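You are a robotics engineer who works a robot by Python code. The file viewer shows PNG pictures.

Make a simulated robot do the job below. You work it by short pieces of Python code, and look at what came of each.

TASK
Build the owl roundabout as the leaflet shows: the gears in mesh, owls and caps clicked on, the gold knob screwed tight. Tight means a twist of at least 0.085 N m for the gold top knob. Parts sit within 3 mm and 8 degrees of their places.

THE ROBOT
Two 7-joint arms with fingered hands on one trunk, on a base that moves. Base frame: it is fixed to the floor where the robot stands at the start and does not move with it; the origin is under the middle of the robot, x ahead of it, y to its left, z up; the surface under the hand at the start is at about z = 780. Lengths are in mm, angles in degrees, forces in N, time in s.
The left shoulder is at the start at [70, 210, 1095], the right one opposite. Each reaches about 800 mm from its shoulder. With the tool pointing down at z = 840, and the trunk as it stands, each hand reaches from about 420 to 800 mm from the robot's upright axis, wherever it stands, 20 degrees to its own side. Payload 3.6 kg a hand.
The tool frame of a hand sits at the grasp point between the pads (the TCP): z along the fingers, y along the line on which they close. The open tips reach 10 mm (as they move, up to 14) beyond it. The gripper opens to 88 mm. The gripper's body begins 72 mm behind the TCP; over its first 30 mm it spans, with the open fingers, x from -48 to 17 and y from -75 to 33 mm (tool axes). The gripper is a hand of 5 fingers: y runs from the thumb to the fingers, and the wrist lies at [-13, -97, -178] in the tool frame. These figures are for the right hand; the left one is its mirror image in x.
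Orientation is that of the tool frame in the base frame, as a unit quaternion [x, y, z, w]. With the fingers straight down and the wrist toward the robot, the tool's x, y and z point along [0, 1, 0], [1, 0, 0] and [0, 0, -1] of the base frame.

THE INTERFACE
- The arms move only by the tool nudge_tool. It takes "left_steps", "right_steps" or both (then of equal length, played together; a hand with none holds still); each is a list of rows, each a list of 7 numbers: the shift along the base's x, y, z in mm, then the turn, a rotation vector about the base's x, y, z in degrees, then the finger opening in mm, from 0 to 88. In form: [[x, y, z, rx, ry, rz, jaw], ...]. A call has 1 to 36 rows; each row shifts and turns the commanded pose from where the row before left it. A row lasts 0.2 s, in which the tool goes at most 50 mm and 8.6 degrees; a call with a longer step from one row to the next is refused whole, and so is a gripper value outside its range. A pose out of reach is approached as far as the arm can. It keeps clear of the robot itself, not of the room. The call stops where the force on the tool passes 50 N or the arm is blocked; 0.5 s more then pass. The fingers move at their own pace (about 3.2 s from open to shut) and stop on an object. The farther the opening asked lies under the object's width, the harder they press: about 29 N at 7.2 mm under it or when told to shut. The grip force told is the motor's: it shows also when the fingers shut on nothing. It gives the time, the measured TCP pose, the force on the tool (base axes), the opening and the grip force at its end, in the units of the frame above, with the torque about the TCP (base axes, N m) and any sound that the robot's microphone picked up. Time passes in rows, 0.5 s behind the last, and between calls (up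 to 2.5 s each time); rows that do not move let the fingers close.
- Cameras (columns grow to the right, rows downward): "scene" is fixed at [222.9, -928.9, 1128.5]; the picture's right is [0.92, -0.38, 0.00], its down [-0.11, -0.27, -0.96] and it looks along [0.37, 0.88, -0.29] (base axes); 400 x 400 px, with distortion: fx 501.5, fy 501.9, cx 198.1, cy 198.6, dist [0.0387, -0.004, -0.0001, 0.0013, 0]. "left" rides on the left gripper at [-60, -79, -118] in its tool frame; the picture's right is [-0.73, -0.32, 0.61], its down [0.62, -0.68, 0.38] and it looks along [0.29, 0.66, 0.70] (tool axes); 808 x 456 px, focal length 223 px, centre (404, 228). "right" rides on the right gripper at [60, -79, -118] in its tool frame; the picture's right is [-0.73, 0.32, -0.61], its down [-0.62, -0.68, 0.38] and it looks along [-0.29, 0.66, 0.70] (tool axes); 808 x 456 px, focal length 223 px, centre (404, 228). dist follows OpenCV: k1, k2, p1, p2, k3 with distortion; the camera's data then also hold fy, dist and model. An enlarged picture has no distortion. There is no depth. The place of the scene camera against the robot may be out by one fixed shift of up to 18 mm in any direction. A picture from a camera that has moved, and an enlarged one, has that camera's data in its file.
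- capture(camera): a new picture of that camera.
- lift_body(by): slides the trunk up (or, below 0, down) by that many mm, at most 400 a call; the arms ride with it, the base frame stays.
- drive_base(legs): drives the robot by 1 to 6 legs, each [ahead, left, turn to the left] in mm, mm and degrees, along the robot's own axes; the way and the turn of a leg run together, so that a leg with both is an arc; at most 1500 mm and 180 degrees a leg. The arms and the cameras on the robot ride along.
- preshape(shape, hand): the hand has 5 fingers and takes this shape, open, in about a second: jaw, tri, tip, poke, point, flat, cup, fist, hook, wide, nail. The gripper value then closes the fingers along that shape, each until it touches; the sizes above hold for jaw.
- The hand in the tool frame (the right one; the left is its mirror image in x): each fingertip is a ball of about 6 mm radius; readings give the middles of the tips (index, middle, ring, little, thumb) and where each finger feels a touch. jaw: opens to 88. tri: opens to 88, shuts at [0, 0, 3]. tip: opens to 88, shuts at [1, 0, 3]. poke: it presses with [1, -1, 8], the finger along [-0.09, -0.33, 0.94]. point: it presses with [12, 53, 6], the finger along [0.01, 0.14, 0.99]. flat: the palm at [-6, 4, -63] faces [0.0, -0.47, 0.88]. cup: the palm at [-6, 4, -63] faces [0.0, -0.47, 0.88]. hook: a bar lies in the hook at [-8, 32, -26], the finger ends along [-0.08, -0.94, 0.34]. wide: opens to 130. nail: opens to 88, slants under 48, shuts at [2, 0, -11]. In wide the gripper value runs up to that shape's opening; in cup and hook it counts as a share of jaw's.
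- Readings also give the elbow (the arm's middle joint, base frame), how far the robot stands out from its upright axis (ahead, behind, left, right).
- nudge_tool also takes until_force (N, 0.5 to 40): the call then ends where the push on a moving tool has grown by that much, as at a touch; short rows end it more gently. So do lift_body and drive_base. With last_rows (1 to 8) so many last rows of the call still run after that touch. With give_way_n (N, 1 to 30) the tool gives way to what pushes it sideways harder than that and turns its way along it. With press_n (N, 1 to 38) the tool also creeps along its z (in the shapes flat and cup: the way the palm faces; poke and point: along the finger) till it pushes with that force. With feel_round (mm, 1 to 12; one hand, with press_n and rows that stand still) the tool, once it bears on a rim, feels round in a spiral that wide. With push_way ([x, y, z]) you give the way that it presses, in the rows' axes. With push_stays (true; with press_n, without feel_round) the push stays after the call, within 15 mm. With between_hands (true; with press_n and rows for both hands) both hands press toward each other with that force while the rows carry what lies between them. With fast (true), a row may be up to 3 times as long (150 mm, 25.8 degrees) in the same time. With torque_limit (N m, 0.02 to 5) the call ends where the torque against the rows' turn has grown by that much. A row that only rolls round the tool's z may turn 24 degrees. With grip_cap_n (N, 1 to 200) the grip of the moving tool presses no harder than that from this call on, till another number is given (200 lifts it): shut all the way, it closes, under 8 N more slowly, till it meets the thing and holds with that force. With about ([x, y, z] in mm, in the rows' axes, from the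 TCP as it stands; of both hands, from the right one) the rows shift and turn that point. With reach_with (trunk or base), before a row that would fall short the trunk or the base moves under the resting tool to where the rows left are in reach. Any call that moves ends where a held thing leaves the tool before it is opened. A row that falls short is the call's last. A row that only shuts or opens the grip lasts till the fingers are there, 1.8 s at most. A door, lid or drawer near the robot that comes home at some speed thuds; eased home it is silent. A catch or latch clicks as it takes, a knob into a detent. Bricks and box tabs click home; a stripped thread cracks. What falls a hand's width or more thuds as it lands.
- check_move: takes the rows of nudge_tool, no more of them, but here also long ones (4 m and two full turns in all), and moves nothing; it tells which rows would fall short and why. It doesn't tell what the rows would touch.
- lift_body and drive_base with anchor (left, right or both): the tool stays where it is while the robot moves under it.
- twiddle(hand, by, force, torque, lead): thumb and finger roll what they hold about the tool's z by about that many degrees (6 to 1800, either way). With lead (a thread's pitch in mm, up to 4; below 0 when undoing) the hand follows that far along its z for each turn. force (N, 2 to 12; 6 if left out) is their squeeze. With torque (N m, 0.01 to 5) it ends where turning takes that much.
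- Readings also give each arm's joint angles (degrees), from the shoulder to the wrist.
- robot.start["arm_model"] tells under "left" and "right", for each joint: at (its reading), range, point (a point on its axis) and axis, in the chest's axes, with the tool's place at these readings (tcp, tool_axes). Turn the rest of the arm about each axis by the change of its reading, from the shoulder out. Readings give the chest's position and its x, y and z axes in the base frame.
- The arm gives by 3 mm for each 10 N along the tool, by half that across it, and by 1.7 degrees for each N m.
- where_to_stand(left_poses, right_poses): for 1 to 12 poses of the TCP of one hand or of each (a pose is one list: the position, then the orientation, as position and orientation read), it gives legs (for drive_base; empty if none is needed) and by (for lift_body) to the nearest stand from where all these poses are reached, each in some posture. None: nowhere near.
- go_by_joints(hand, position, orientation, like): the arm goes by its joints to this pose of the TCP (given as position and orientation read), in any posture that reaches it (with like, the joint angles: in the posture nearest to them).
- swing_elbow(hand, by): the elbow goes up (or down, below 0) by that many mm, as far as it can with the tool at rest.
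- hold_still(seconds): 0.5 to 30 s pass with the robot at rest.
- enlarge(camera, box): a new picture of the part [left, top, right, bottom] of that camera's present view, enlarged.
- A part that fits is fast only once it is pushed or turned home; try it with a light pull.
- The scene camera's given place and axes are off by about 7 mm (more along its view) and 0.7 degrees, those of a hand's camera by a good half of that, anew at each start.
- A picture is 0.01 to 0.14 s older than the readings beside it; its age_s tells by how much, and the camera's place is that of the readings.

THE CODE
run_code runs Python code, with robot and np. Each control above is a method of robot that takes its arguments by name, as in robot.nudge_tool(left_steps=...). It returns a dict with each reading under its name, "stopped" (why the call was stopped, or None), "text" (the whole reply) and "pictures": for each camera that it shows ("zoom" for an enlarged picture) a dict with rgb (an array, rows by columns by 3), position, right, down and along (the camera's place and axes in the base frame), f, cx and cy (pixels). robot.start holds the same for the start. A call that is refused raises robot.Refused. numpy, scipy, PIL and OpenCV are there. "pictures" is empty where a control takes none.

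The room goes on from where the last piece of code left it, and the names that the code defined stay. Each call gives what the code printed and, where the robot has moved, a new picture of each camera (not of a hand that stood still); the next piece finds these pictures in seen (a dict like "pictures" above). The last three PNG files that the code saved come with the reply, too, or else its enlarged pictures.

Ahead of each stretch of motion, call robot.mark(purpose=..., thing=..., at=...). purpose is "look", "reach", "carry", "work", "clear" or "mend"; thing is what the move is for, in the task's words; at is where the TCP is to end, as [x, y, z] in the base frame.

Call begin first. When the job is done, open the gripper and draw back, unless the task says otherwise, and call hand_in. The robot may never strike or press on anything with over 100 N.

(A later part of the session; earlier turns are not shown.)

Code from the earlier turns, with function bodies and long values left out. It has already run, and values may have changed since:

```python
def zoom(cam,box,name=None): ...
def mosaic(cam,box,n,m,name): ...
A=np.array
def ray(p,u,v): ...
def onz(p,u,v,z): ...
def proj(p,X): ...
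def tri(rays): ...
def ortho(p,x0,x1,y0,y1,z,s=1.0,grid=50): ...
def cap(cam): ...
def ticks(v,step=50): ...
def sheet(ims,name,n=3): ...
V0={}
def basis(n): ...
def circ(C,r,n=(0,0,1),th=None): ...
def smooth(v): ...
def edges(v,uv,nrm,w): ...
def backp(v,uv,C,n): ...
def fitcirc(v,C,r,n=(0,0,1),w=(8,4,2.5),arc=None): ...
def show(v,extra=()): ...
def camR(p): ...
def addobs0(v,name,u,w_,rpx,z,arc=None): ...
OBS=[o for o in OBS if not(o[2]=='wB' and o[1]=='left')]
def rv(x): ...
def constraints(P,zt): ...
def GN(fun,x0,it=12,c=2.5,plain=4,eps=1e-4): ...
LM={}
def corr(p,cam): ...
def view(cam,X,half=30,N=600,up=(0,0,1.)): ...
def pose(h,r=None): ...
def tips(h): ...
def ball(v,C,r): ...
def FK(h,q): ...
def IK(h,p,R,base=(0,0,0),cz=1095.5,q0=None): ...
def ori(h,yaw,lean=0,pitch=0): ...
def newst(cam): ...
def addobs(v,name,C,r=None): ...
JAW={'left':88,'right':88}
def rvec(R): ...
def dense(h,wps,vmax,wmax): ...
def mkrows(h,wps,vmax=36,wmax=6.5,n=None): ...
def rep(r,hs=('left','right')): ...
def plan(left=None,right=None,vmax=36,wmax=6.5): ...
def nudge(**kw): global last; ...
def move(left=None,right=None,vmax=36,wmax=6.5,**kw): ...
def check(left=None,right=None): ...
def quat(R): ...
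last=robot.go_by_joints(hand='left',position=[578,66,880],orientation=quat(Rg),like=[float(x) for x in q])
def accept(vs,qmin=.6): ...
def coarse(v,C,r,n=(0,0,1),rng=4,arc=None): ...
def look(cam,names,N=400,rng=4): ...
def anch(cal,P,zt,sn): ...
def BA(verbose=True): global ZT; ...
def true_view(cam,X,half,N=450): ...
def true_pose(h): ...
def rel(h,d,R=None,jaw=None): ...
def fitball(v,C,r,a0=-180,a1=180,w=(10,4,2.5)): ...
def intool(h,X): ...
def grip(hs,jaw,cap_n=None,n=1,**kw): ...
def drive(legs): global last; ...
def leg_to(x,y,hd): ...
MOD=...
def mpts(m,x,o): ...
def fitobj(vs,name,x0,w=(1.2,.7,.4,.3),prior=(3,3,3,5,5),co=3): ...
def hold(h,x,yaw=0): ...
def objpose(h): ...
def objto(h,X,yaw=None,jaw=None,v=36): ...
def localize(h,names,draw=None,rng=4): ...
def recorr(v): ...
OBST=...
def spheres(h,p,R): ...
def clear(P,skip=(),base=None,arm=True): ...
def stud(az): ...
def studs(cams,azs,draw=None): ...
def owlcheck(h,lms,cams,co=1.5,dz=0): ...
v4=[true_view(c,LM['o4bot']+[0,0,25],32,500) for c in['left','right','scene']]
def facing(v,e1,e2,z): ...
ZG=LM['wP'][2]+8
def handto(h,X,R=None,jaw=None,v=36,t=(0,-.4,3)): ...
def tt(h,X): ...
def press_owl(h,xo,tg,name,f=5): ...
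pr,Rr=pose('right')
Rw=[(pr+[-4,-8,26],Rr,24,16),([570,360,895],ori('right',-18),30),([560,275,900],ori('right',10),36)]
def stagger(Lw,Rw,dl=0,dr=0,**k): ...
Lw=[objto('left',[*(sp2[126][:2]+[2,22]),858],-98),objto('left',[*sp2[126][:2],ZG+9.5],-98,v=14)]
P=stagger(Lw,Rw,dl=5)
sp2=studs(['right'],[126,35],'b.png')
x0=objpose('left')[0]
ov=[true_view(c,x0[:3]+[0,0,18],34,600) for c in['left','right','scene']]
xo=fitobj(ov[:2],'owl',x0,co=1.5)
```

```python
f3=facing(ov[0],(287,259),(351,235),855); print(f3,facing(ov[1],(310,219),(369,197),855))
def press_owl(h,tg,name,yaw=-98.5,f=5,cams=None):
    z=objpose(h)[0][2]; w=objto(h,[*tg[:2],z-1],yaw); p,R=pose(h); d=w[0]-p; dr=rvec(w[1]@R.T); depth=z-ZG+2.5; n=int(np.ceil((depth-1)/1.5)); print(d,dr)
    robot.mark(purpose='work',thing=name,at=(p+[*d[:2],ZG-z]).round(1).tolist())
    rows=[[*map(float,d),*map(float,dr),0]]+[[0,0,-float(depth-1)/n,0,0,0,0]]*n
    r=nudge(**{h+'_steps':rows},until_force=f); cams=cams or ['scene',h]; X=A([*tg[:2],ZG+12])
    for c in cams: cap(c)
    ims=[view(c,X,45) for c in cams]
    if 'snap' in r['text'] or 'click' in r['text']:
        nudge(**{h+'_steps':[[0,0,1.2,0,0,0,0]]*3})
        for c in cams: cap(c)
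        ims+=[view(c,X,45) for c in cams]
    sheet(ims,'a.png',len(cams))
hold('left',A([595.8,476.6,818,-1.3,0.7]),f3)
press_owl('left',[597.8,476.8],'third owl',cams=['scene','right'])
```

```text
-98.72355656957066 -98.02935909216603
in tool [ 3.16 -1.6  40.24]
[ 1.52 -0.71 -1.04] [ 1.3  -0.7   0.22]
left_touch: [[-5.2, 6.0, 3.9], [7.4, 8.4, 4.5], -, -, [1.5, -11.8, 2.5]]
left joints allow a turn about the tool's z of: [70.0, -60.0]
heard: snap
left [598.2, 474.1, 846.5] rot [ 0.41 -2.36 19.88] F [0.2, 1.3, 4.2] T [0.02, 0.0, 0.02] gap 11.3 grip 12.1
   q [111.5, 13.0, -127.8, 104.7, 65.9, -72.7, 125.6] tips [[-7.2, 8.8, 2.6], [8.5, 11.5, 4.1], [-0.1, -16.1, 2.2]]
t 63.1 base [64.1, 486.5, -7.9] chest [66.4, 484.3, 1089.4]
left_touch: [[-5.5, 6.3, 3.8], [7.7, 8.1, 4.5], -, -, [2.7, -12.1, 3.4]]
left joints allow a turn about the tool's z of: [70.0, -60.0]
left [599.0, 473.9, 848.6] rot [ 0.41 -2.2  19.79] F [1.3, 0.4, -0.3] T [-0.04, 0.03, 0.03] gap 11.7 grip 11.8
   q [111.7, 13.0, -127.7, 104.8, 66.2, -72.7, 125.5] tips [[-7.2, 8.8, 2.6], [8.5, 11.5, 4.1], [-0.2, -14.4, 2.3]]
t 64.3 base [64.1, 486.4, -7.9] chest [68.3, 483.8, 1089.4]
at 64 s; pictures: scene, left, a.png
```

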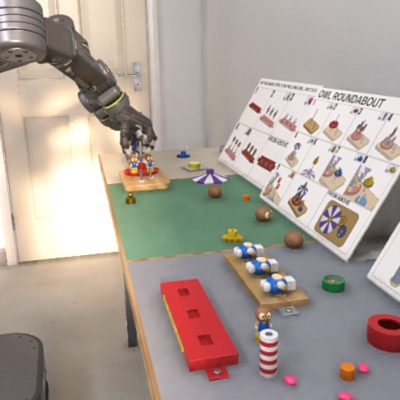

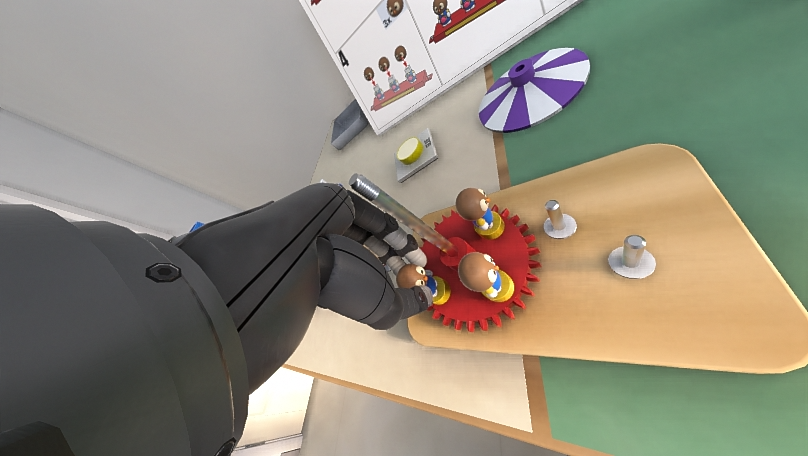

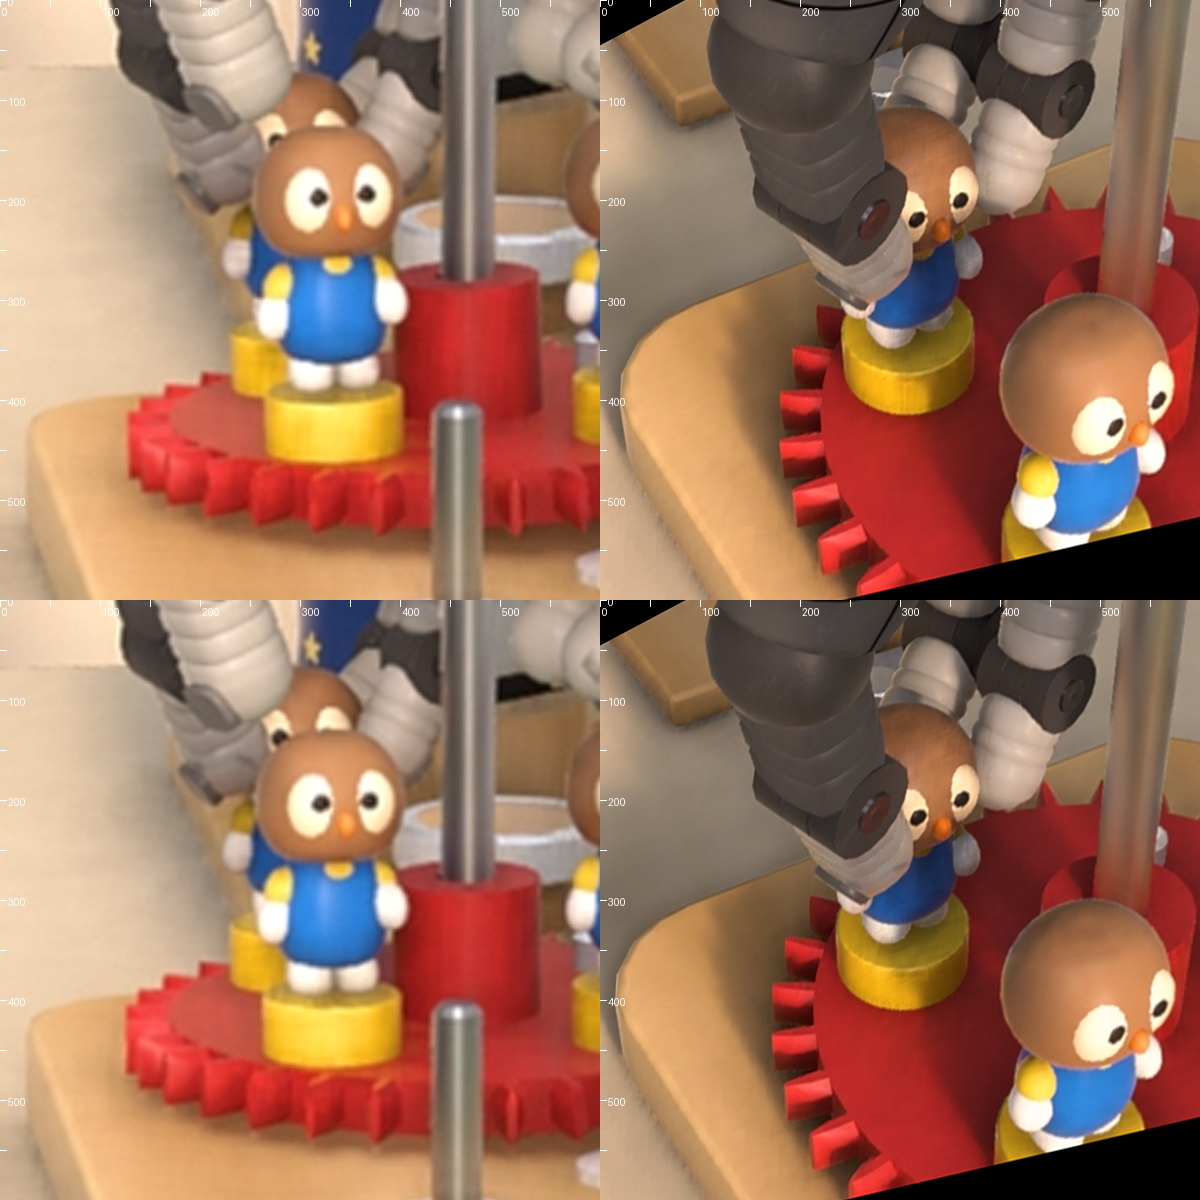

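```python
def rw(x,y,z,base=None):
    b=base or last['robot x, y, heading']; return rv([0,0,b[2]])@[x,y,0]+[b[0],b[1],z]
OBST['owlC']=(*stud(126.5)[:2],855,11)
robot.mark(purpose='clear',thing='third owl',at=[597,485,880])
nudge(left_steps=[[0,0,-.8,0,0,0,0],[0,0,0,0,0,0,26]])
pl,Rl=pose('left')
Lw=[(pl+[-4,8,28],Rl,26,16),([590,485,950],ori('left',5),36),(rw(600,0,955),ori('left',-15))]
Rw=[(rw(550,-250,900),ori('right',-8))]
P=plan(left=Lw,right=Rw); clear(P,arm=False)
robot.mark(purpose='reach',thing='fourth owl',at=[516,-434,820])
nudge(**P)
l=leg_to(10,-70,-33); print(l); drive([l])
localize('left',['o3bot','slvtop','c2bot','slvbot']); localize('right',['o3bot','slvtop','c2bot','slvbot']); cap('scene')
H3=LM['o3bot']+[0,0,37.2]
v3=[true_view(c,H3-[0,0,12],34,500) for c in['left','right','scene']]; sheet(v3,'a.png')
```

```text
left joints allow a turn about the tool's z of: [70.0, -60.0]
left [598.6, 474.7, 846.9] rot [ 0.41 -2.2  19.79] F [0.3, -0.2, 0.3] T [-0.04, 0.0, 0.04] gap 26.3 grip 0.1
   q [111.6, 13.1, -127.8, 104.9, 66.0, -72.7, 125.6] tips [[-7.3, 19.3, 3.3], [6.5, 18.5, 2.5], [0.3, -20.2, 2.1]]
t 66.1 base [64.1, 486.5, -7.9] chest [68.2, 483.8, 1089.4]
{('left', 'pole'): (12, 0, 12), ('left', 'owlB'): (21, 0, 2), ('left', 'owlC'): (5, 0, 2)} hands 55 0 rows 10
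left joints allow a turn about the tool's z of: [100.0, -70.0]
right joints allow a turn about the tool's z of: [90.0, -30.0]
left [660.1, 404.6, 954.6] rot [ -0.16   0.32 -14.86] F [0.6, 0.2, 0.1] T [0.06, -0.03, 0.03] gap 34.9 grip 0.1
   q [116.3, 14.2, -118.6, 87.2, 80.9, -54.4, 72.4] tips [[-7.6, 23.5, 3.9], [7.0, 24.1, 3.3], [0.5, -25.4, 1.8]]
right [574.4, 164.8, 902.2] rot [ 0.32  0.32 -7.54] F [-0.5, -0.5, 0.4] T [0.03, 0.02, 0.02] gap 34.0 grip 0.1
   q [114.6, 58.0, -122.5, 111.8, -115.8, 53.9, -115.7] tips [[6.8, 24.0, 3.4], [-7.3, 23.8, 3.5], [0.9, -24.7, 1.9]]
t 68.6 base [64.1, 486.5, -7.9] chest [66.7, 483.3, 1091.0]
[np.float64(144.90086960554243), np.float64(-544.6749058448333), -25.1]
left [523.7, -385.9, 955.3] rot [ -0.25   0.25 -39.33] F [0.2, 0.6, 0.4] T [0.0, 0.01, 0.0] gap 34.9 grip 0.0
   q [116.3, 14.2, -118.6, 87.4, 80.7, -54.3, 72.6] tips [[-7.6, 23.5, 3.9], [7.0, 24.1, 3.3], [0.5, -25.4, 1.8]]
right [347.7, -569.3, 900.8] rot [  0.41   0.41 -32.2 ] F [-0.5, 0.8, 0.2] T [0.01, 0.02, -0.01] gap 34.0 grip 0.0
   q [114.6, 58.0, -122.6, 111.8, -115.8, 53.8, -115.8] tips [[6.8, 24.0, 3.4], [-7.3, 23.8, 3.5], [0.9, -24.7, 1.9]]
t 72.5 base [14.4, -65.3, -32.1] chest [19.2, -67.5, 1090.5]
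o3bot d [ 2.77 -1.2   0.  ] r 10.35 q 0.79
slvtop d [0.4  0.25 0.  ] r 10.04 q 0.97
c2bot d [0.13 0.39 0.  ] r 7.99 q 0.92
slvbot d [ 1.31 -1.55  0.  ] r 10.22 q 0.93
skip o3bot
left station [-0.5  -0.    0.27] [-0.03  0.02  0.01] chi 113.7 3
o3bot d [-0.09  2.01  0.  ] r 10.06 q 1.0
slvtop d [0.06 2.08 0.  ] r 10.05 q 0.97
c2bot d [-0.11  2.12  0.  ] r 8.01 q 0.94
slvbot d [3.65 1.72 0.  ] r 10.28 q 0.97
skip slvbot
right station [-0.2  -1.78  0.19] [-0.03 -0.01 -0.04] chi 7.0 3
at 73 s; pictures: scene, right, left, a.png
```

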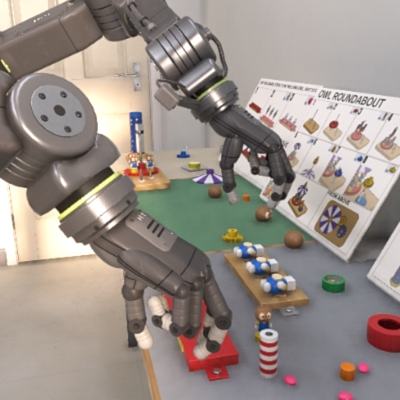

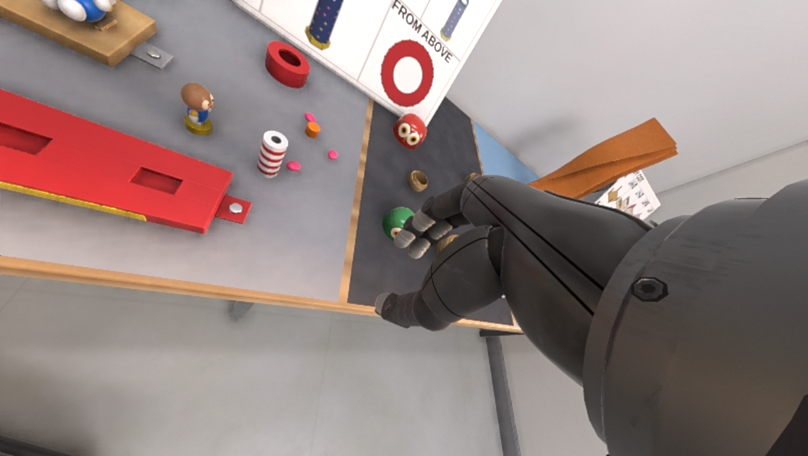

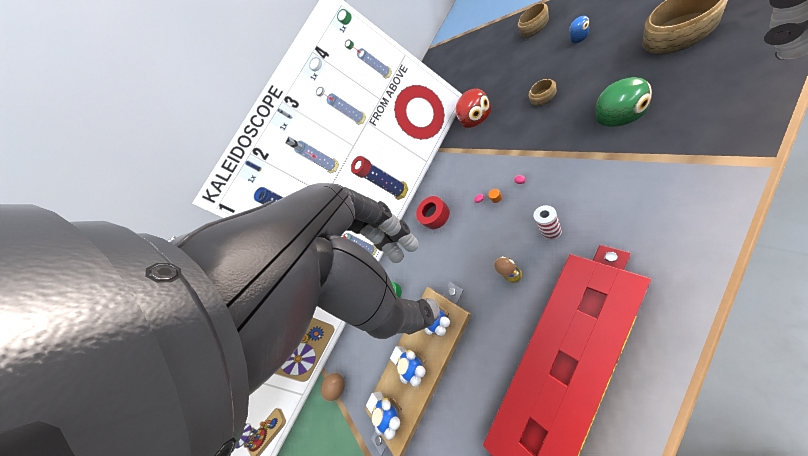

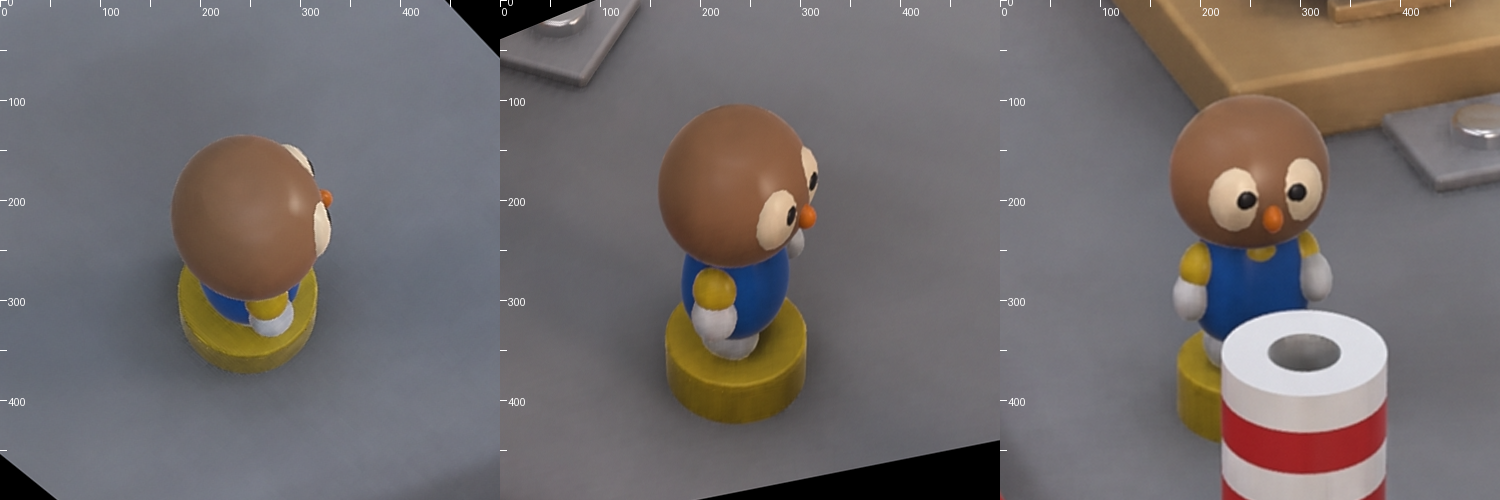

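```python
OBS[:]=[o for o in OBS if not(o[2]=='slvbot' and o[1]!='scene')]
localize('left',['slvtop','c2bot'])
f0=facing(v3[2],(246,201),(297,192),817); print('facing',f0,facing(v3[1],(291,215),(313,181),817))
R3=ori('left',-35-(-98.5-f0)); tL=(.6,-1,3)
robot.mark(purpose='reach',thing='fourth owl',at=(H3+[0,0,3]).round(1).tolist())
move(left=[handto('left',H3+[0,0,35],R3,t=tL,v=30),handto('left',H3,R3,t=tL,v=14)])
localize('left',['o3bot','slvtop','c2bot']); e=tt('left',H3); print(e)
cap('scene'); cap('right')
sheet([view(c,H3,36) for c in['left','right','scene']],'a.png')
```

```text
slvtop d [0.4  0.25 0.  ] r 10.04 q 0.97
c2bot d [0.12 0.41 0.  ] r 7.98 q 0.92
left station [-0.37 -0.13  0.09] [-0.02 -0.01  0.  ] chi 1.5 2
facing -100.83312948083216 -103.04597455145425
left joints allow a turn about the tool's z of: [90.0, -60.0]
left [514.7, -435.1, 820.0] rot [  0.25  -0.08 -37.54] F [0.1, 0.1, 0.0] T [0.0, 0.0, 0.03] gap 34.9 grip 0.0
   q [95.9, 3.9, -117.3, 72.8, 63.8, -53.0, 80.5] tips [[-7.6, 23.5, 3.9], [7.0, 24.1, 3.3], [0.5, -25.4, 1.8]]
t 74.8 base [14.4, -65.3, -32.1] chest [17.3, -67.4, 1090.8]
o3bot d [0.94 0.55 0.  ] r 10.14 q 0.98
slvtop d [ 0.79 -0.12  0.  ] r 10.15 q 0.97
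c2bot d [ 0.9  -0.26  0.  ] r 8.04 q 0.93
left station [-0.19 -0.43 -1.06] [-0.05  0.01  0.06] chi 4.8 3
[ 0.97 -1.5   1.82]
at 75 s; pictures: scene, left, a.png
```

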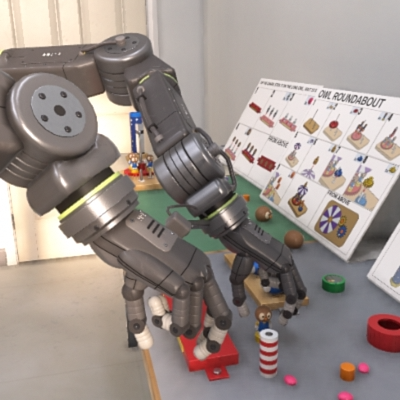

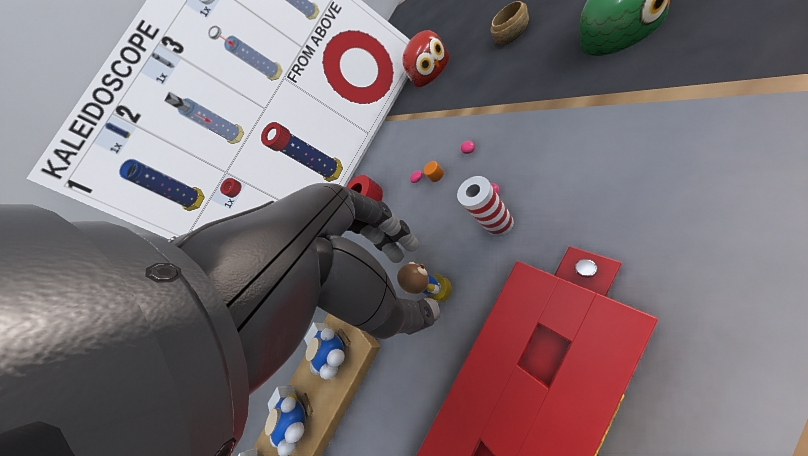

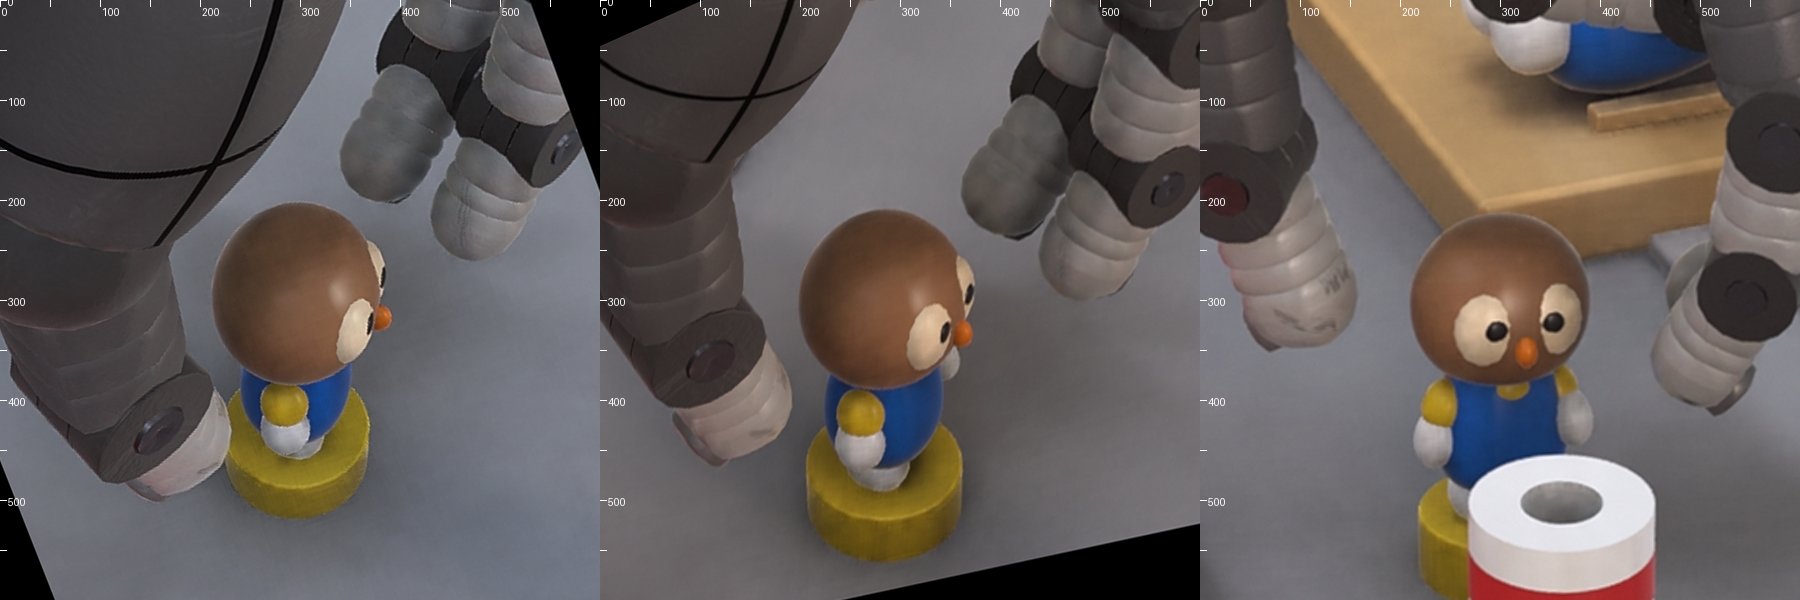

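```python
nudge(left_steps=[[0,0,.8,0,0,0,0],[0,0,0,0,0,0,0]],grip_cap_n=12)
localize('left',['slvtop','c2bot']); localize('right',['slvtop','c2bot']); cap('scene')
va=[true_view(c,H3-[0,0,15],36) for c in['left','right','scene']]
xa=fitobj(va,'owl',[*LM['o3bot'],0,0],co=1.5); sheet([show(v) for v in va],'a.png')
hold('left',xa,-101.5); del OBST['o3']
pl,Rl=pose('left'); GS=LM['slvtop']-[0,0,9]; Rs=ori('right',-28); tR=(-.6,-.8,3)
Lw=[(pl+[0,0,35],Rl,None,18),(rw(565,105,915),Rl)]
Rw=[handto('right',GS+[-4,-4,45],Rs,t=tR),handto('right',GS,Rs,t=tR,v=14)]
P=stagger(Lw,Rw,dr=5); clear(P); print(robot.check_move(**P)['text'])
```

```text
left_touch: [[-4.7, 7.4, 3.2], [8.7, 9.8, 3.5], -, -, [1.8, -10.4, 3.3]]
left joints allow a turn about the tool's z of: [90.0, -60.0]
left [514.1, -434.6, 819.6] rot [  0.25  -0.08 -37.54] F [-0.1, 0.9, 0.5] T [0.01, -0.02, 0.03] gap 13.2 grip 12.1
   q [95.8, 3.8, -117.3, 72.5, 64.0, -53.0, 80.2] tips [[-8.2, 8.8, 2.9], [7.4, 13.9, 3.2], [0.2, -13.6, 2.6]]
t 76.7 base [14.4, -65.3, -32.1] chest [17.3, -67.4, 1090.7]
slvtop d [-0.9 -0.7  0. ] r 10.12 q 0.97
c2bot d [-0.78 -0.81  0.  ] r 8.05 q 0.95
left station [ 0.92  0.59 -0.09] [0.02 0.   0.01] chi 3.7 2
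slvtop d [-0.03  2.08  0.  ] r 10.05 q 0.97
c2bot d [-0.25  2.12  0.  ] r 7.99 q 0.95
right station [-0.37 -1.8   0.48] [-0.03 -0.   -0.02] chi 6.3 2
owl [ 514.72 -433.62  779.73   -0.52    1.4 ] q [0.57, 0.56, 0.31] sd [0.07 0.05 0.09 0.15 0.21]
in tool [-0.12 -0.43 39.78]
{('right', 'slv'): (6, 13, 1)} hands 64 2 rows 15
every row is in reach
left fingertips at the last pose, as now bent (base frame): [[552.0, -289.0, 913.0], [565.0, -279.0, 913.0], [557.0, -256.0, 968.0], [563.0, -249.0, 973.0], [538.0, -268.0, 914.0]]
right fingertips at the last pose, as now bent (base frame): [[511.0, -498.0, 819.0], [504.0, -510.0, 819.0], [471.0, -508.0, 870.0], [466.0, -517.0, 875.0], [465.0, -481.0, 821.0]]
at 77 s; pictures: scene, left, a.png
```

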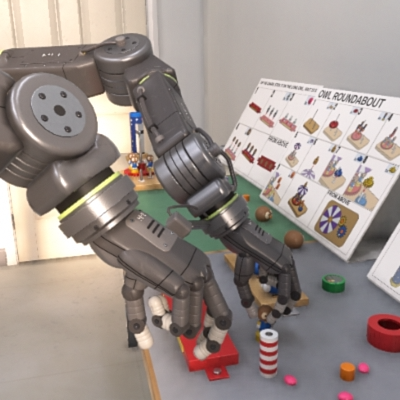

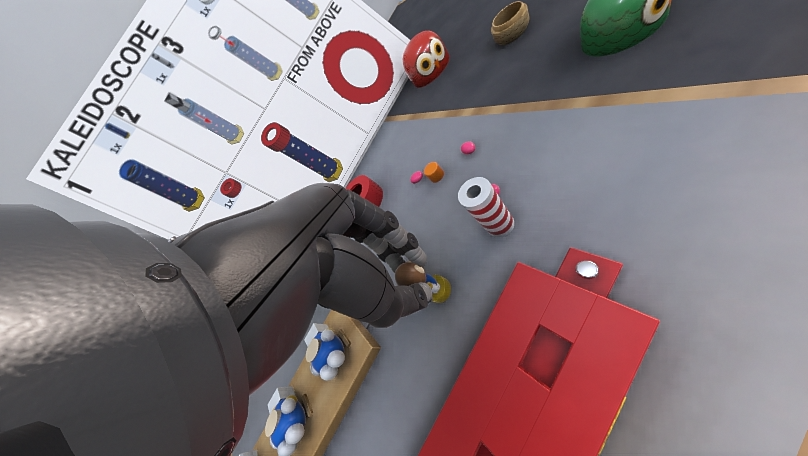

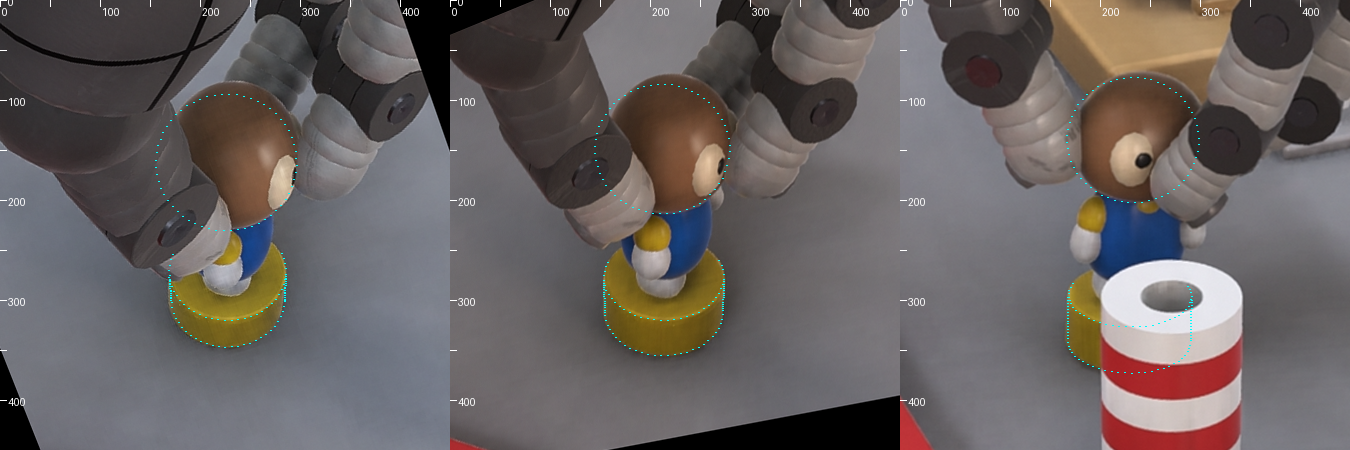

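```python
robot.mark(purpose='reach',thing='striped sleeve',at=Rw[-1][0].round(1).tolist())
nudge(**P)
localize('right',['slvtop','c2bot']); e=tt('right',GS); print(e)
localize('left',['slvtop','c2bot']); cap('scene')
def fitowl(vs,x0):
    best=None
    for tx,ty in[(0,0),(2.5,0),(-2.5,0),(0,2.5),(0,-2.5)]:
        for v in vs: v['ov']=[]
        import io,contextlib; s=io.StringIO()
        with contextlib.redirect_stdout(s): x=fitobj(vs,'owl',A(x0)+[0,0,0,tx,ty],co=1.5)
        q=sum(eval(s.getvalue().split('q ')[1].split(' sd')[0]))
        if best is None or q>best[0]: best=(q,x,s.getvalue(),[v['ov'] for v in vs])
    for v,o in zip(vs,best[3]): v['ov']=o
    print(best[2]); return best[1]
x0=objpose('left')[0]
va=[true_view(c,x0[:3]+[0,0,22],34,600) for c in['left','scene']]
xa=fitowl(va[:1],x0); sheet([show(v) for v in va]+[view('right',GS,36)],'a.png')
```

```text
left_touch: [[-4.4, 7.4, 4.1], [6.7, 9.6, 3.3], -, -, [1.3, -10.3, 3.1]]
left joints allow a turn about the tool's z of: [110.0, -90.0]
right joints allow a turn about the tool's z of: [80.0, -30.0]
left [551.5, -276.9, 916.3] rot [ -0.08   0.08 -37.43] F [-0.5, 0.2, 0.7] T [0.04, 0.0, -0.02] gap 12.9 grip 12.2
   q [113.4, 34.7, -119.0, 106.5, 66.3, -56.2, 77.0] tips [[-8.2, 8.8, 2.9], [7.1, 14.1, 3.0], [0.2, -13.6, 2.6]]
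right [486.6, -492.6, 822.2] rot [  0.08   0.25 -27.9 ] F [-0.7, 0.1, 0.6] T [-0.02, 0.01, 0.01] gap 34.3 grip 0.1
   q [98.2, 28.4, -118.6, 87.3, -120.0, 47.8, -106.8] tips [[6.8, 24.0, 3.4], [-7.3, 23.8, 3.5], [0.9, -24.7, 1.9]]
t 80.2 base [14.4, -65.3, -32.1] chest [20.8, -66.4, 1090.6]
slvtop d [0.48 1.81 0.  ] r 10.03 q 0.81
c2bot d [0.23 2.01 0.  ] r 7.78 q 0.72
right station [-0.65 -1.25  0.57] [-0.03 -0.01 -0.03] chi 7.8 2
[-1.49  0.19  2.05]
slvtop d [-0.38 -0.14  0.  ] r 10.02 q 0.74
c2bot d [-0.63 -0.2   0.  ] r 7.92 q 0.93
left station [0.25 0.35 0.21] [ 0.   -0.02  0.03] chi 1.6 2
owl [ 549.41 -275.98  877.51   -1.13    0.9 ] q [0.61] sd [0.41 0.06 0.84 0.24 0.49]
at 80 s; pictures: scene, right, left, a.png
```

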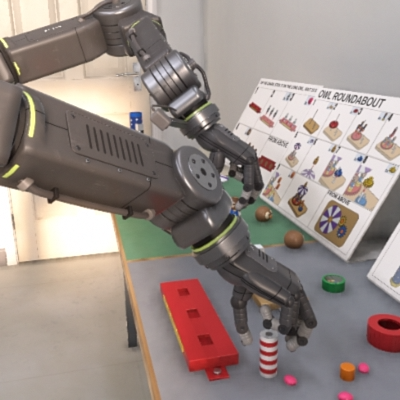

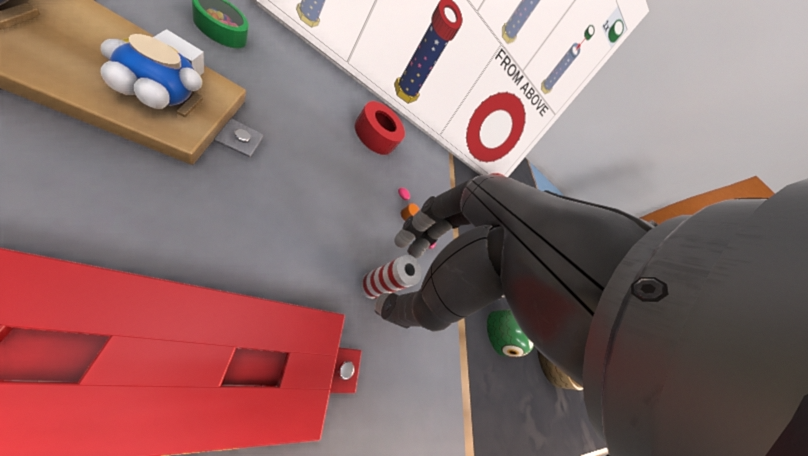

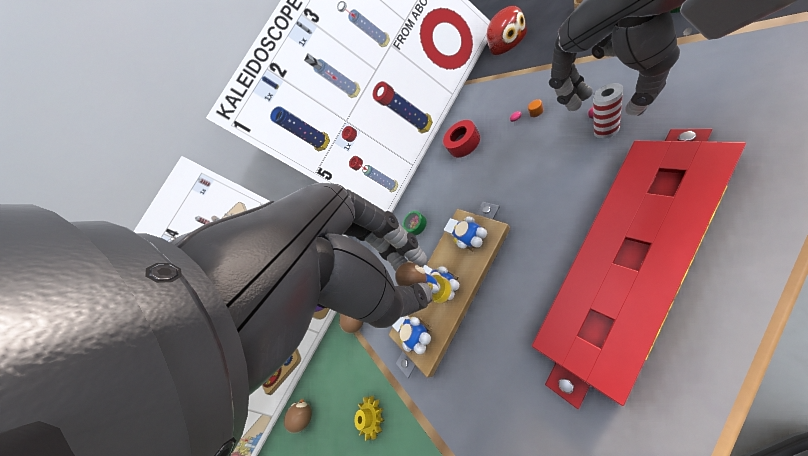

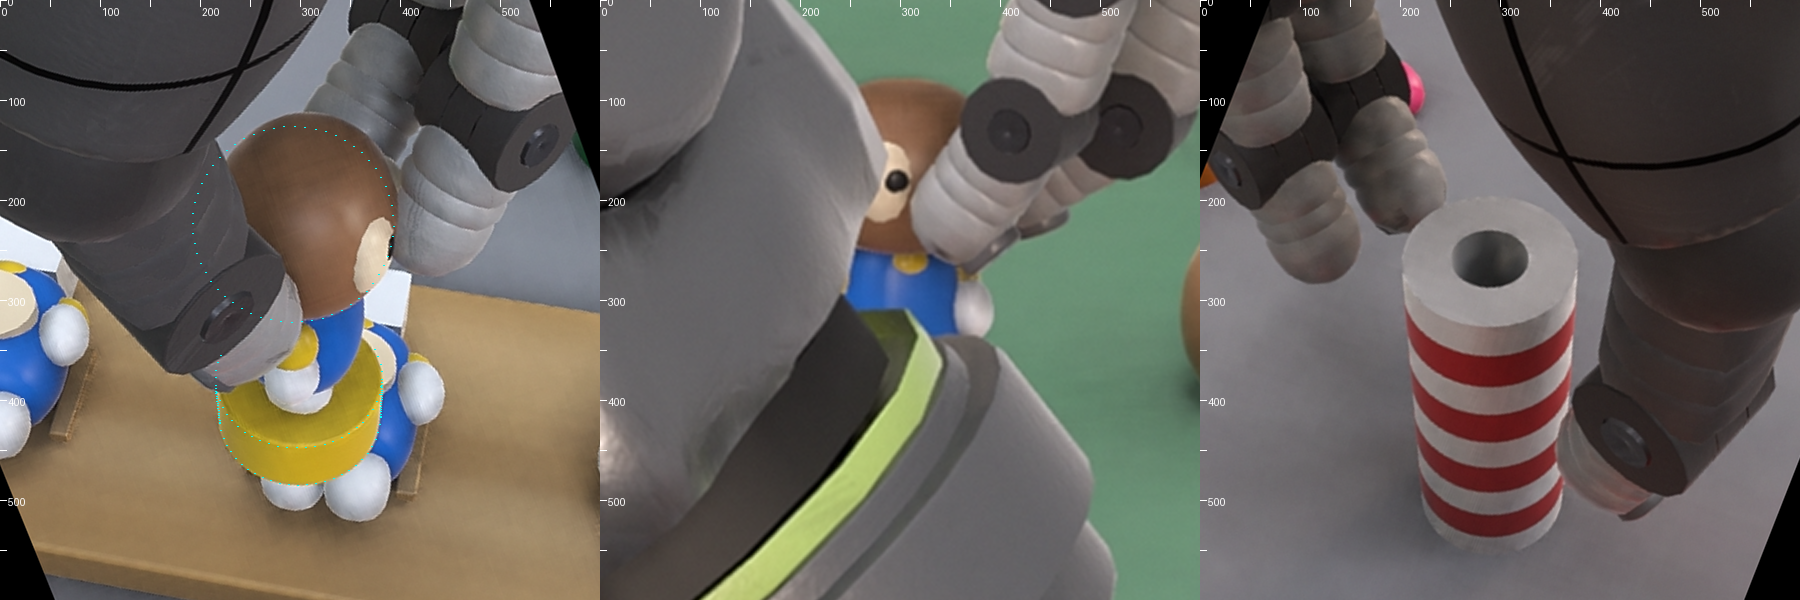

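```python
d=true_pose('right')[1]@(A([e[0],e[1],3])-tR)*.8
nudge(right_steps=[[float(d[0]),float(d[1]),0,0,0,0,36],[0,0,0,0,0,0,0]],grip_cap_n=12)
localize('right',['c2bot']); localize('left',['c2bot']); cap('scene')
vb=[true_view(c,GS-[0,0,15],36) for c in['right','left','scene']]
xb=fitobj(vb,'slv',[*(LM['slvtop']-[0,0,50]),0,0],co=2); sheet([show(v) for v in vb],'a.png'); hold('right',xb,0)
def headpts(hp,C,Rm,o):
    a,b,c,p,zc,fo=hp; Hc=C+Rm@[fo,0,zc]; w=o-Hc; D=np.linalg.norm(w); w/=D; r=np.cross([0,0,1],w); r/=np.linalg.norm(r); u=np.cross(w,r)
    th=np.radians(np.linspace(-177,177,72))[:,None]; n=(np.cos(th)*u+np.sin(th)*r+w*10.3/D)@Rm; q=p/(p-1)
    m=np.hypot(b*n[:,0],a*n[:,1]); z=c*np.abs(n[:,2]); h=(m**q+z**q)**(1/q)
    g=np.c_[(m/h)**(q-1)*b*b*n[:,0]/m,(m/h)**(q-1)*a*a*n[:,1]/m,(z/h)**(q-1)*c*np.sign(n[:,2])]
    return Hc+g@Rm.T,-np.sin(th)*u+np.cos(th)*r
_m0=mpts; MOD['obase']=dict(c=MOD['owl']['c'],s=MOD['owl']['s'])
data=[]
for vs_,C,f in[(v4,LM['o4bot'],-90),(v3[:2],LM['o3bot'],-101.5),([V0['o1','left'],V0['o1','right']],LM['o1bot'],-108),([V0['o2','left'],V0['o2','right']],LM['o2bot'],-121)]:
    for v in vs_:
        v['ov']=[]; x=fitobj([v],'obase',[*C,0,0],prior=(9,9,.05,.01,.01),co=6); data.append((v,x[:3],rv([0,0,f])))
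HP=A([10.75,9.7,9.6,2.4,37.2,0.])
for ww in(9,5,3):
    E=[]
    for v,C,Rm in data:
        Pp,T=headpts(HP,C,Rm,v['position']); uv=proj(v,Pp); t=proj(v,Pp+.01*T)-uv; t/=np.linalg.norm(t,axis=1)[:,None]; nr=np.stack([t[:,1],-t[:,0]],1)
        e_,g,ok=edges(v,uv,nr,ww); E.append((e_,nr,ok))
    HP,r,_=GN(lambda hp:np.concatenate([((proj(v,headpts(hp,C,Rm,v['position'])[0])-e_)*nr).sum(1)[ok] for (v,C,Rm),(e_,nr,ok) in zip(data,E)]),HP,c=1.5,plain=0)
    print(HP,np.median(np.abs(r)))
def mpts(m,x,o):
    P,T=_m0(m,x,o)
    if 'yaw' in m:
        a,b=headpts(HP,A(x[:3]),rv([x[3],x[4],0])@rv([0,0,m['yaw']]),o); P=np.vstack([P,a]); T=np.vstack([T,b])
    return P,T
MOD['owl']=dict(c=MOD['owl']['c'],s=MOD['owl']['s'],yaw=-95)
x0=objpose('left')[0]; va=[true_view('left',x0[:3]+[0,0,22],34,600)]; xa=fitowl(va,x0); sheet([show(v) for v in va],'b.png')
```

```text
left_touch: [[-5.6, 6.1, 4.0], [6.8, 10.2, 2.9], -, -, [0.8, -10.3, 2.2]]
right_touch: [[4.7, 7.3, 2.9], [-5.7, 7.4, 4.0], -, -, [-0.2, -9.9, 2.4]]
right joints allow a turn about the tool's z of: [80.0, -30.0]
right [488.6, -493.4, 824.1] rot [  0.08   0.25 -27.9 ] F [0.6, 0.7, -0.1] T [0.02, 0.02, -0.02] gap 11.3 grip 11.5
   q [98.2, 28.6, -118.6, 87.3, -119.9, 47.7, -107.0] tips [[7.5, 9.8, 3.3], [-7.7, 11.2, 3.2], [0.0, -14.2, 2.4]]
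t 82.3 base [14.4, -65.3, -32.1] chest [20.7, -66.4, 1090.6]
c2bot d [0.8  2.01 0.  ] r 8.03 q 0.95
right station [-1.01 -1.48  0.43] [-0.02  0.01 -0.03] chi 5.2 1
c2bot d [-0.63 -0.13  0.  ] r 7.92 q 0.96
left station [0.38 0.27 0.18] [ 0.   -0.01  0.02] chi 1.0 1
slv [ 484.84 -495.64  780.38   -0.22    1.4 ] q [0.61, 0.85, 0.73] sd [0.06 0.08 0.03 0.09 0.08]
in tool [-1.87 -1.84 44.19]
obase [781.5  617.92 779.94  -0.    -0.  ] q [0.81] sd [0.06 0.07 0.05 0.01 0.01]
obase [781.18 617.58 779.94   0.    -0.  ] q [0.77] sd [0.11 0.09 0.05 0.01 0.01]
obase [781.06 616.11 779.94   0.    -0.  ] q [0.68] sd [0.14 0.34 0.05 0.01 0.01]
obase [ 513.51 -433.7   779.91   -0.     -0.  ] q [0.95] sd [0.06 0.05 0.05 0.01 0.01]
obase [ 513.44 -433.92  779.91    0.     -0.  ] q [0.8] sd [0.14 0.06 0.05 0.01 0.01]
obase [714.15  94.75 779.95  -0.    -0.  ] q [0.76] sd [0.1  0.05 0.05 0.01 0.01]
obase [717.17  91.84 779.95  -0.    -0.  ] q [0.72] sd [0.09 0.09 0.05 0.01 0.01]
obase [ 711.17 -108.88  779.94   -0.     -0.  ] q [0.7] sd [0.09 0.1  0.05 0.01 0.01]
obase [ 714.48 -112.96  779.94    0.     -0.  ] q [0.77] sd [0.1  0.05 0.05 0.01 0.01]
[10.68  9.86  9.79  2.34 37.38  0.06] 1.49247443982471
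[10.7   9.83  9.76  2.36 37.4   0.04] 1.2774860792512404
[10.7   9.83  9.8   2.34 37.39  0.02] 1.125784584443322
owl [ 551.3  -275.82  875.98    0.8     1.4 ] q [0.62] sd [0.27 0.06 0.53 0.17 0.39]
at 82 s; pictures: scene, right, a.png, b.png
```

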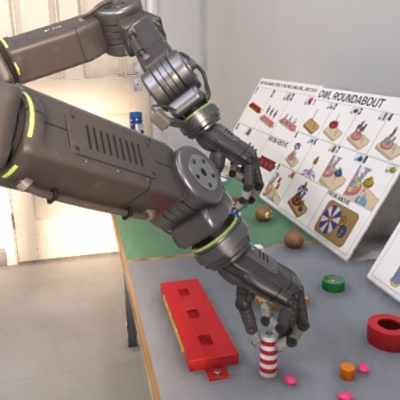

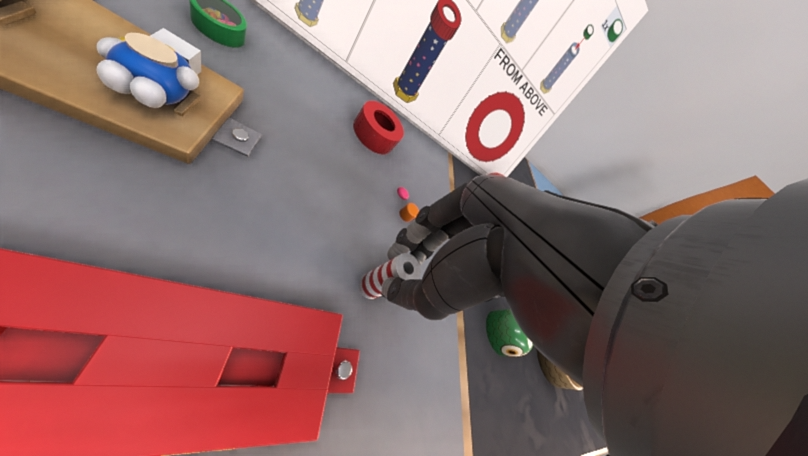

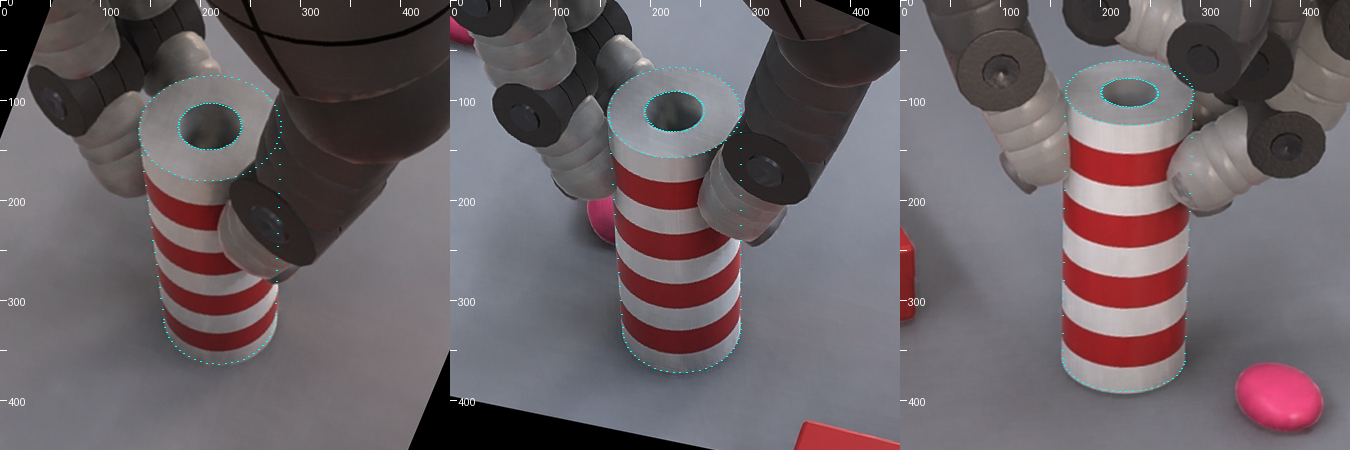

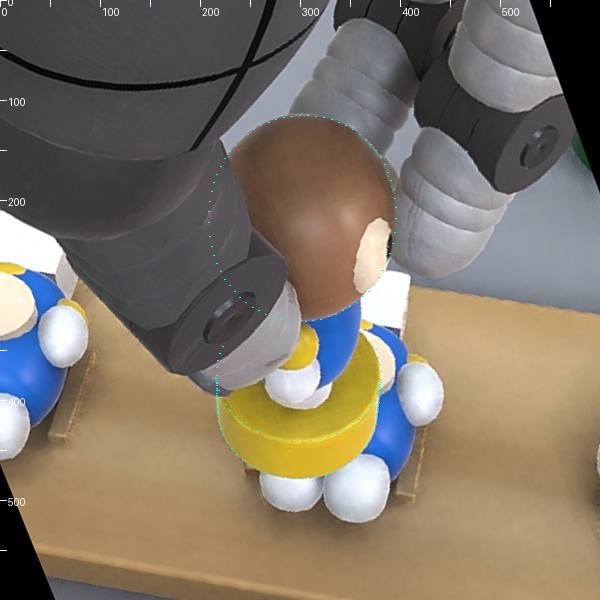

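```python
hold('left',xa,-93); del OBST['slv']
pr,Rr=pose('right'); hd=last['robot x, y, heading'][2]
robot.mark(purpose='carry',thing='fourth owl and striped sleeve',at=[642,469,857])
move(left=[objto('left',rw(570,100,942),-98.5+hd+8)],right=[(pr+[0,0,35],Rr,None,18),objto('right',rw(530,-150,880),10)])
if not last['stopped'] and last['right_finger_gap']>8:
    l=leg_to(70,470,-8); print(l); drive([l])
localize('left',['wA','wB','cantop','knobrim','c1bot']); localize('right',['wA','wB','cantop','knobrim']); cap('scene')
sp2=studs(['left'],[36],'b.png')
x0,f=objpose('left'); print(x0,f); MOD['owl']['yaw']=f
va=[true_view(c,x0[:3]+[0,0,22],34,600) for c in['left','scene']]; sheet(va,'a.png')
```

```text
in tool [ 0.31 -0.92 40.63]
left_touch: [[-5.1, 6.1, 4.4], [6.7, 10.7, 3.2], -, -, [0.9, -9.8, 2.4]]
right_touch: [[4.2, 7.5, 3.6], [-4.5, 8.0, 3.5], -, -, [-0.9, -10.6, 2.1]]
left joints allow a turn about the tool's z of: [80.0, -110.0]
right joints allow a turn about the tool's z of: [100.0, -30.0]
left [549.3, -283.6, 981.9] rot [ -0.77  -1.63 -66.81] F [-0.2, -0.3, 0.2] T [-0.01, 0.01, -0.02] gap 11.7 grip 11.5
   q [115.5, 40.9, -111.6, 101.7, 89.3, -46.9, 29.5] tips [[-8.2, 8.8, 2.9], [8.6, 12.7, 3.2], [-0.8, -13.8, 3.6]]
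right [384.9, -473.0, 922.7] rot [  0.41  -1.38 -18.14] F [0.0, 0.5, -0.1] T [0.02, 0.01, 0.0] gap 11.2 grip 11.9
   q [114.4, 49.0, -118.0, 117.0, -115.2, 52.6, -114.8] tips [[7.5, 9.8, 3.3], [-7.7, 11.2, 3.2], [0.0, -14.2, 2.4]]
t 84.5 base [14.4, -65.3, -32.1] chest [20.3, -66.3, 1090.8]
[np.float64(-132.26486867114306), np.float64(525.7868733762734), 24.1]
left_touch: [[-4.2, 6.3, 4.3], [7.5, 9.8, 3.3], -, -, [0.8, -9.7, 3.2]]
right_touch: [[4.3, 6.7, 3.5], [-4.9, 7.6, 3.0], -, -, [0.3, -10.6, 2.2]]
left [643.6, 492.8, 981.7] rot [ -0.25  -1.74 -42.1 ] F [0.0, 0.0, -0.3] T [0.01, -0.01, 0.01] gap 11.7 grip 12.2
   q [115.5, 40.9, -111.7, 101.7, 89.2, -46.9, 29.7] tips [[-8.2, 8.8, 2.9], [8.6, 12.7, 3.2], [-0.8, -13.8, 3.6]]
right [573.6, 253.4, 922.1] rot [ 0.89 -1.22  6.49] F [0.6, 0.0, 0.3] T [0.02, 0.03, 0.03] gap 11.4 grip 12.0
   q [114.4, 49.0, -118.0, 116.9, -115.0, 52.6, -114.9] tips [[7.0, 8.5, 2.9], [-7.7, 11.2, 3.2], [-0.8, -13.4, 1.5]]
t 87.8 base [69.7, 471.5, -7.7] chest [72.4, 468.6, 1091.5]
wA d [-1.39  1.11  0.  ] r 8.99 q 0.79
wB d [-1.28  1.09  0.  ] r 8.98 q 0.77
cantop d [-1.6   1.39  0.  ] r 10.96 q 0.75
knobrim d [-0.76  1.69  0.  ] r 12.51 q 0.78
c1bot d [-1.83  2.44  0.  ] r 7.78 q 0.92
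left station [ 1.04 -0.37  0.66] [-0.07 -0.02 -0.04] chi 9.9 5
wA d [-0.39  1.17  0.  ] r 8.97 q 0.77
wB d [-0.15  1.19  0.  ] r 8.97 q 0.75
cantop d [-0.93  1.63  0.  ] r 10.94 q 0.72
knobrim d [0.63 1.87 0.  ] r 12.5 q 1.0
right station [-0.41 -1.42  1.24] [ 0.01  0.03 -0.09] chi 9.8 4
stud [642.32 470.13 807.68   0.     0.  ] q [0.97] sd [0.05 0.04 0.05 0.01 0.01]
   az 37.6 r 32.01
[645.27 492.41 941.78   0.04  -0.28] -97.7202489851078
at 88 s; pictures: scene, right, left, b.png, a.png
```

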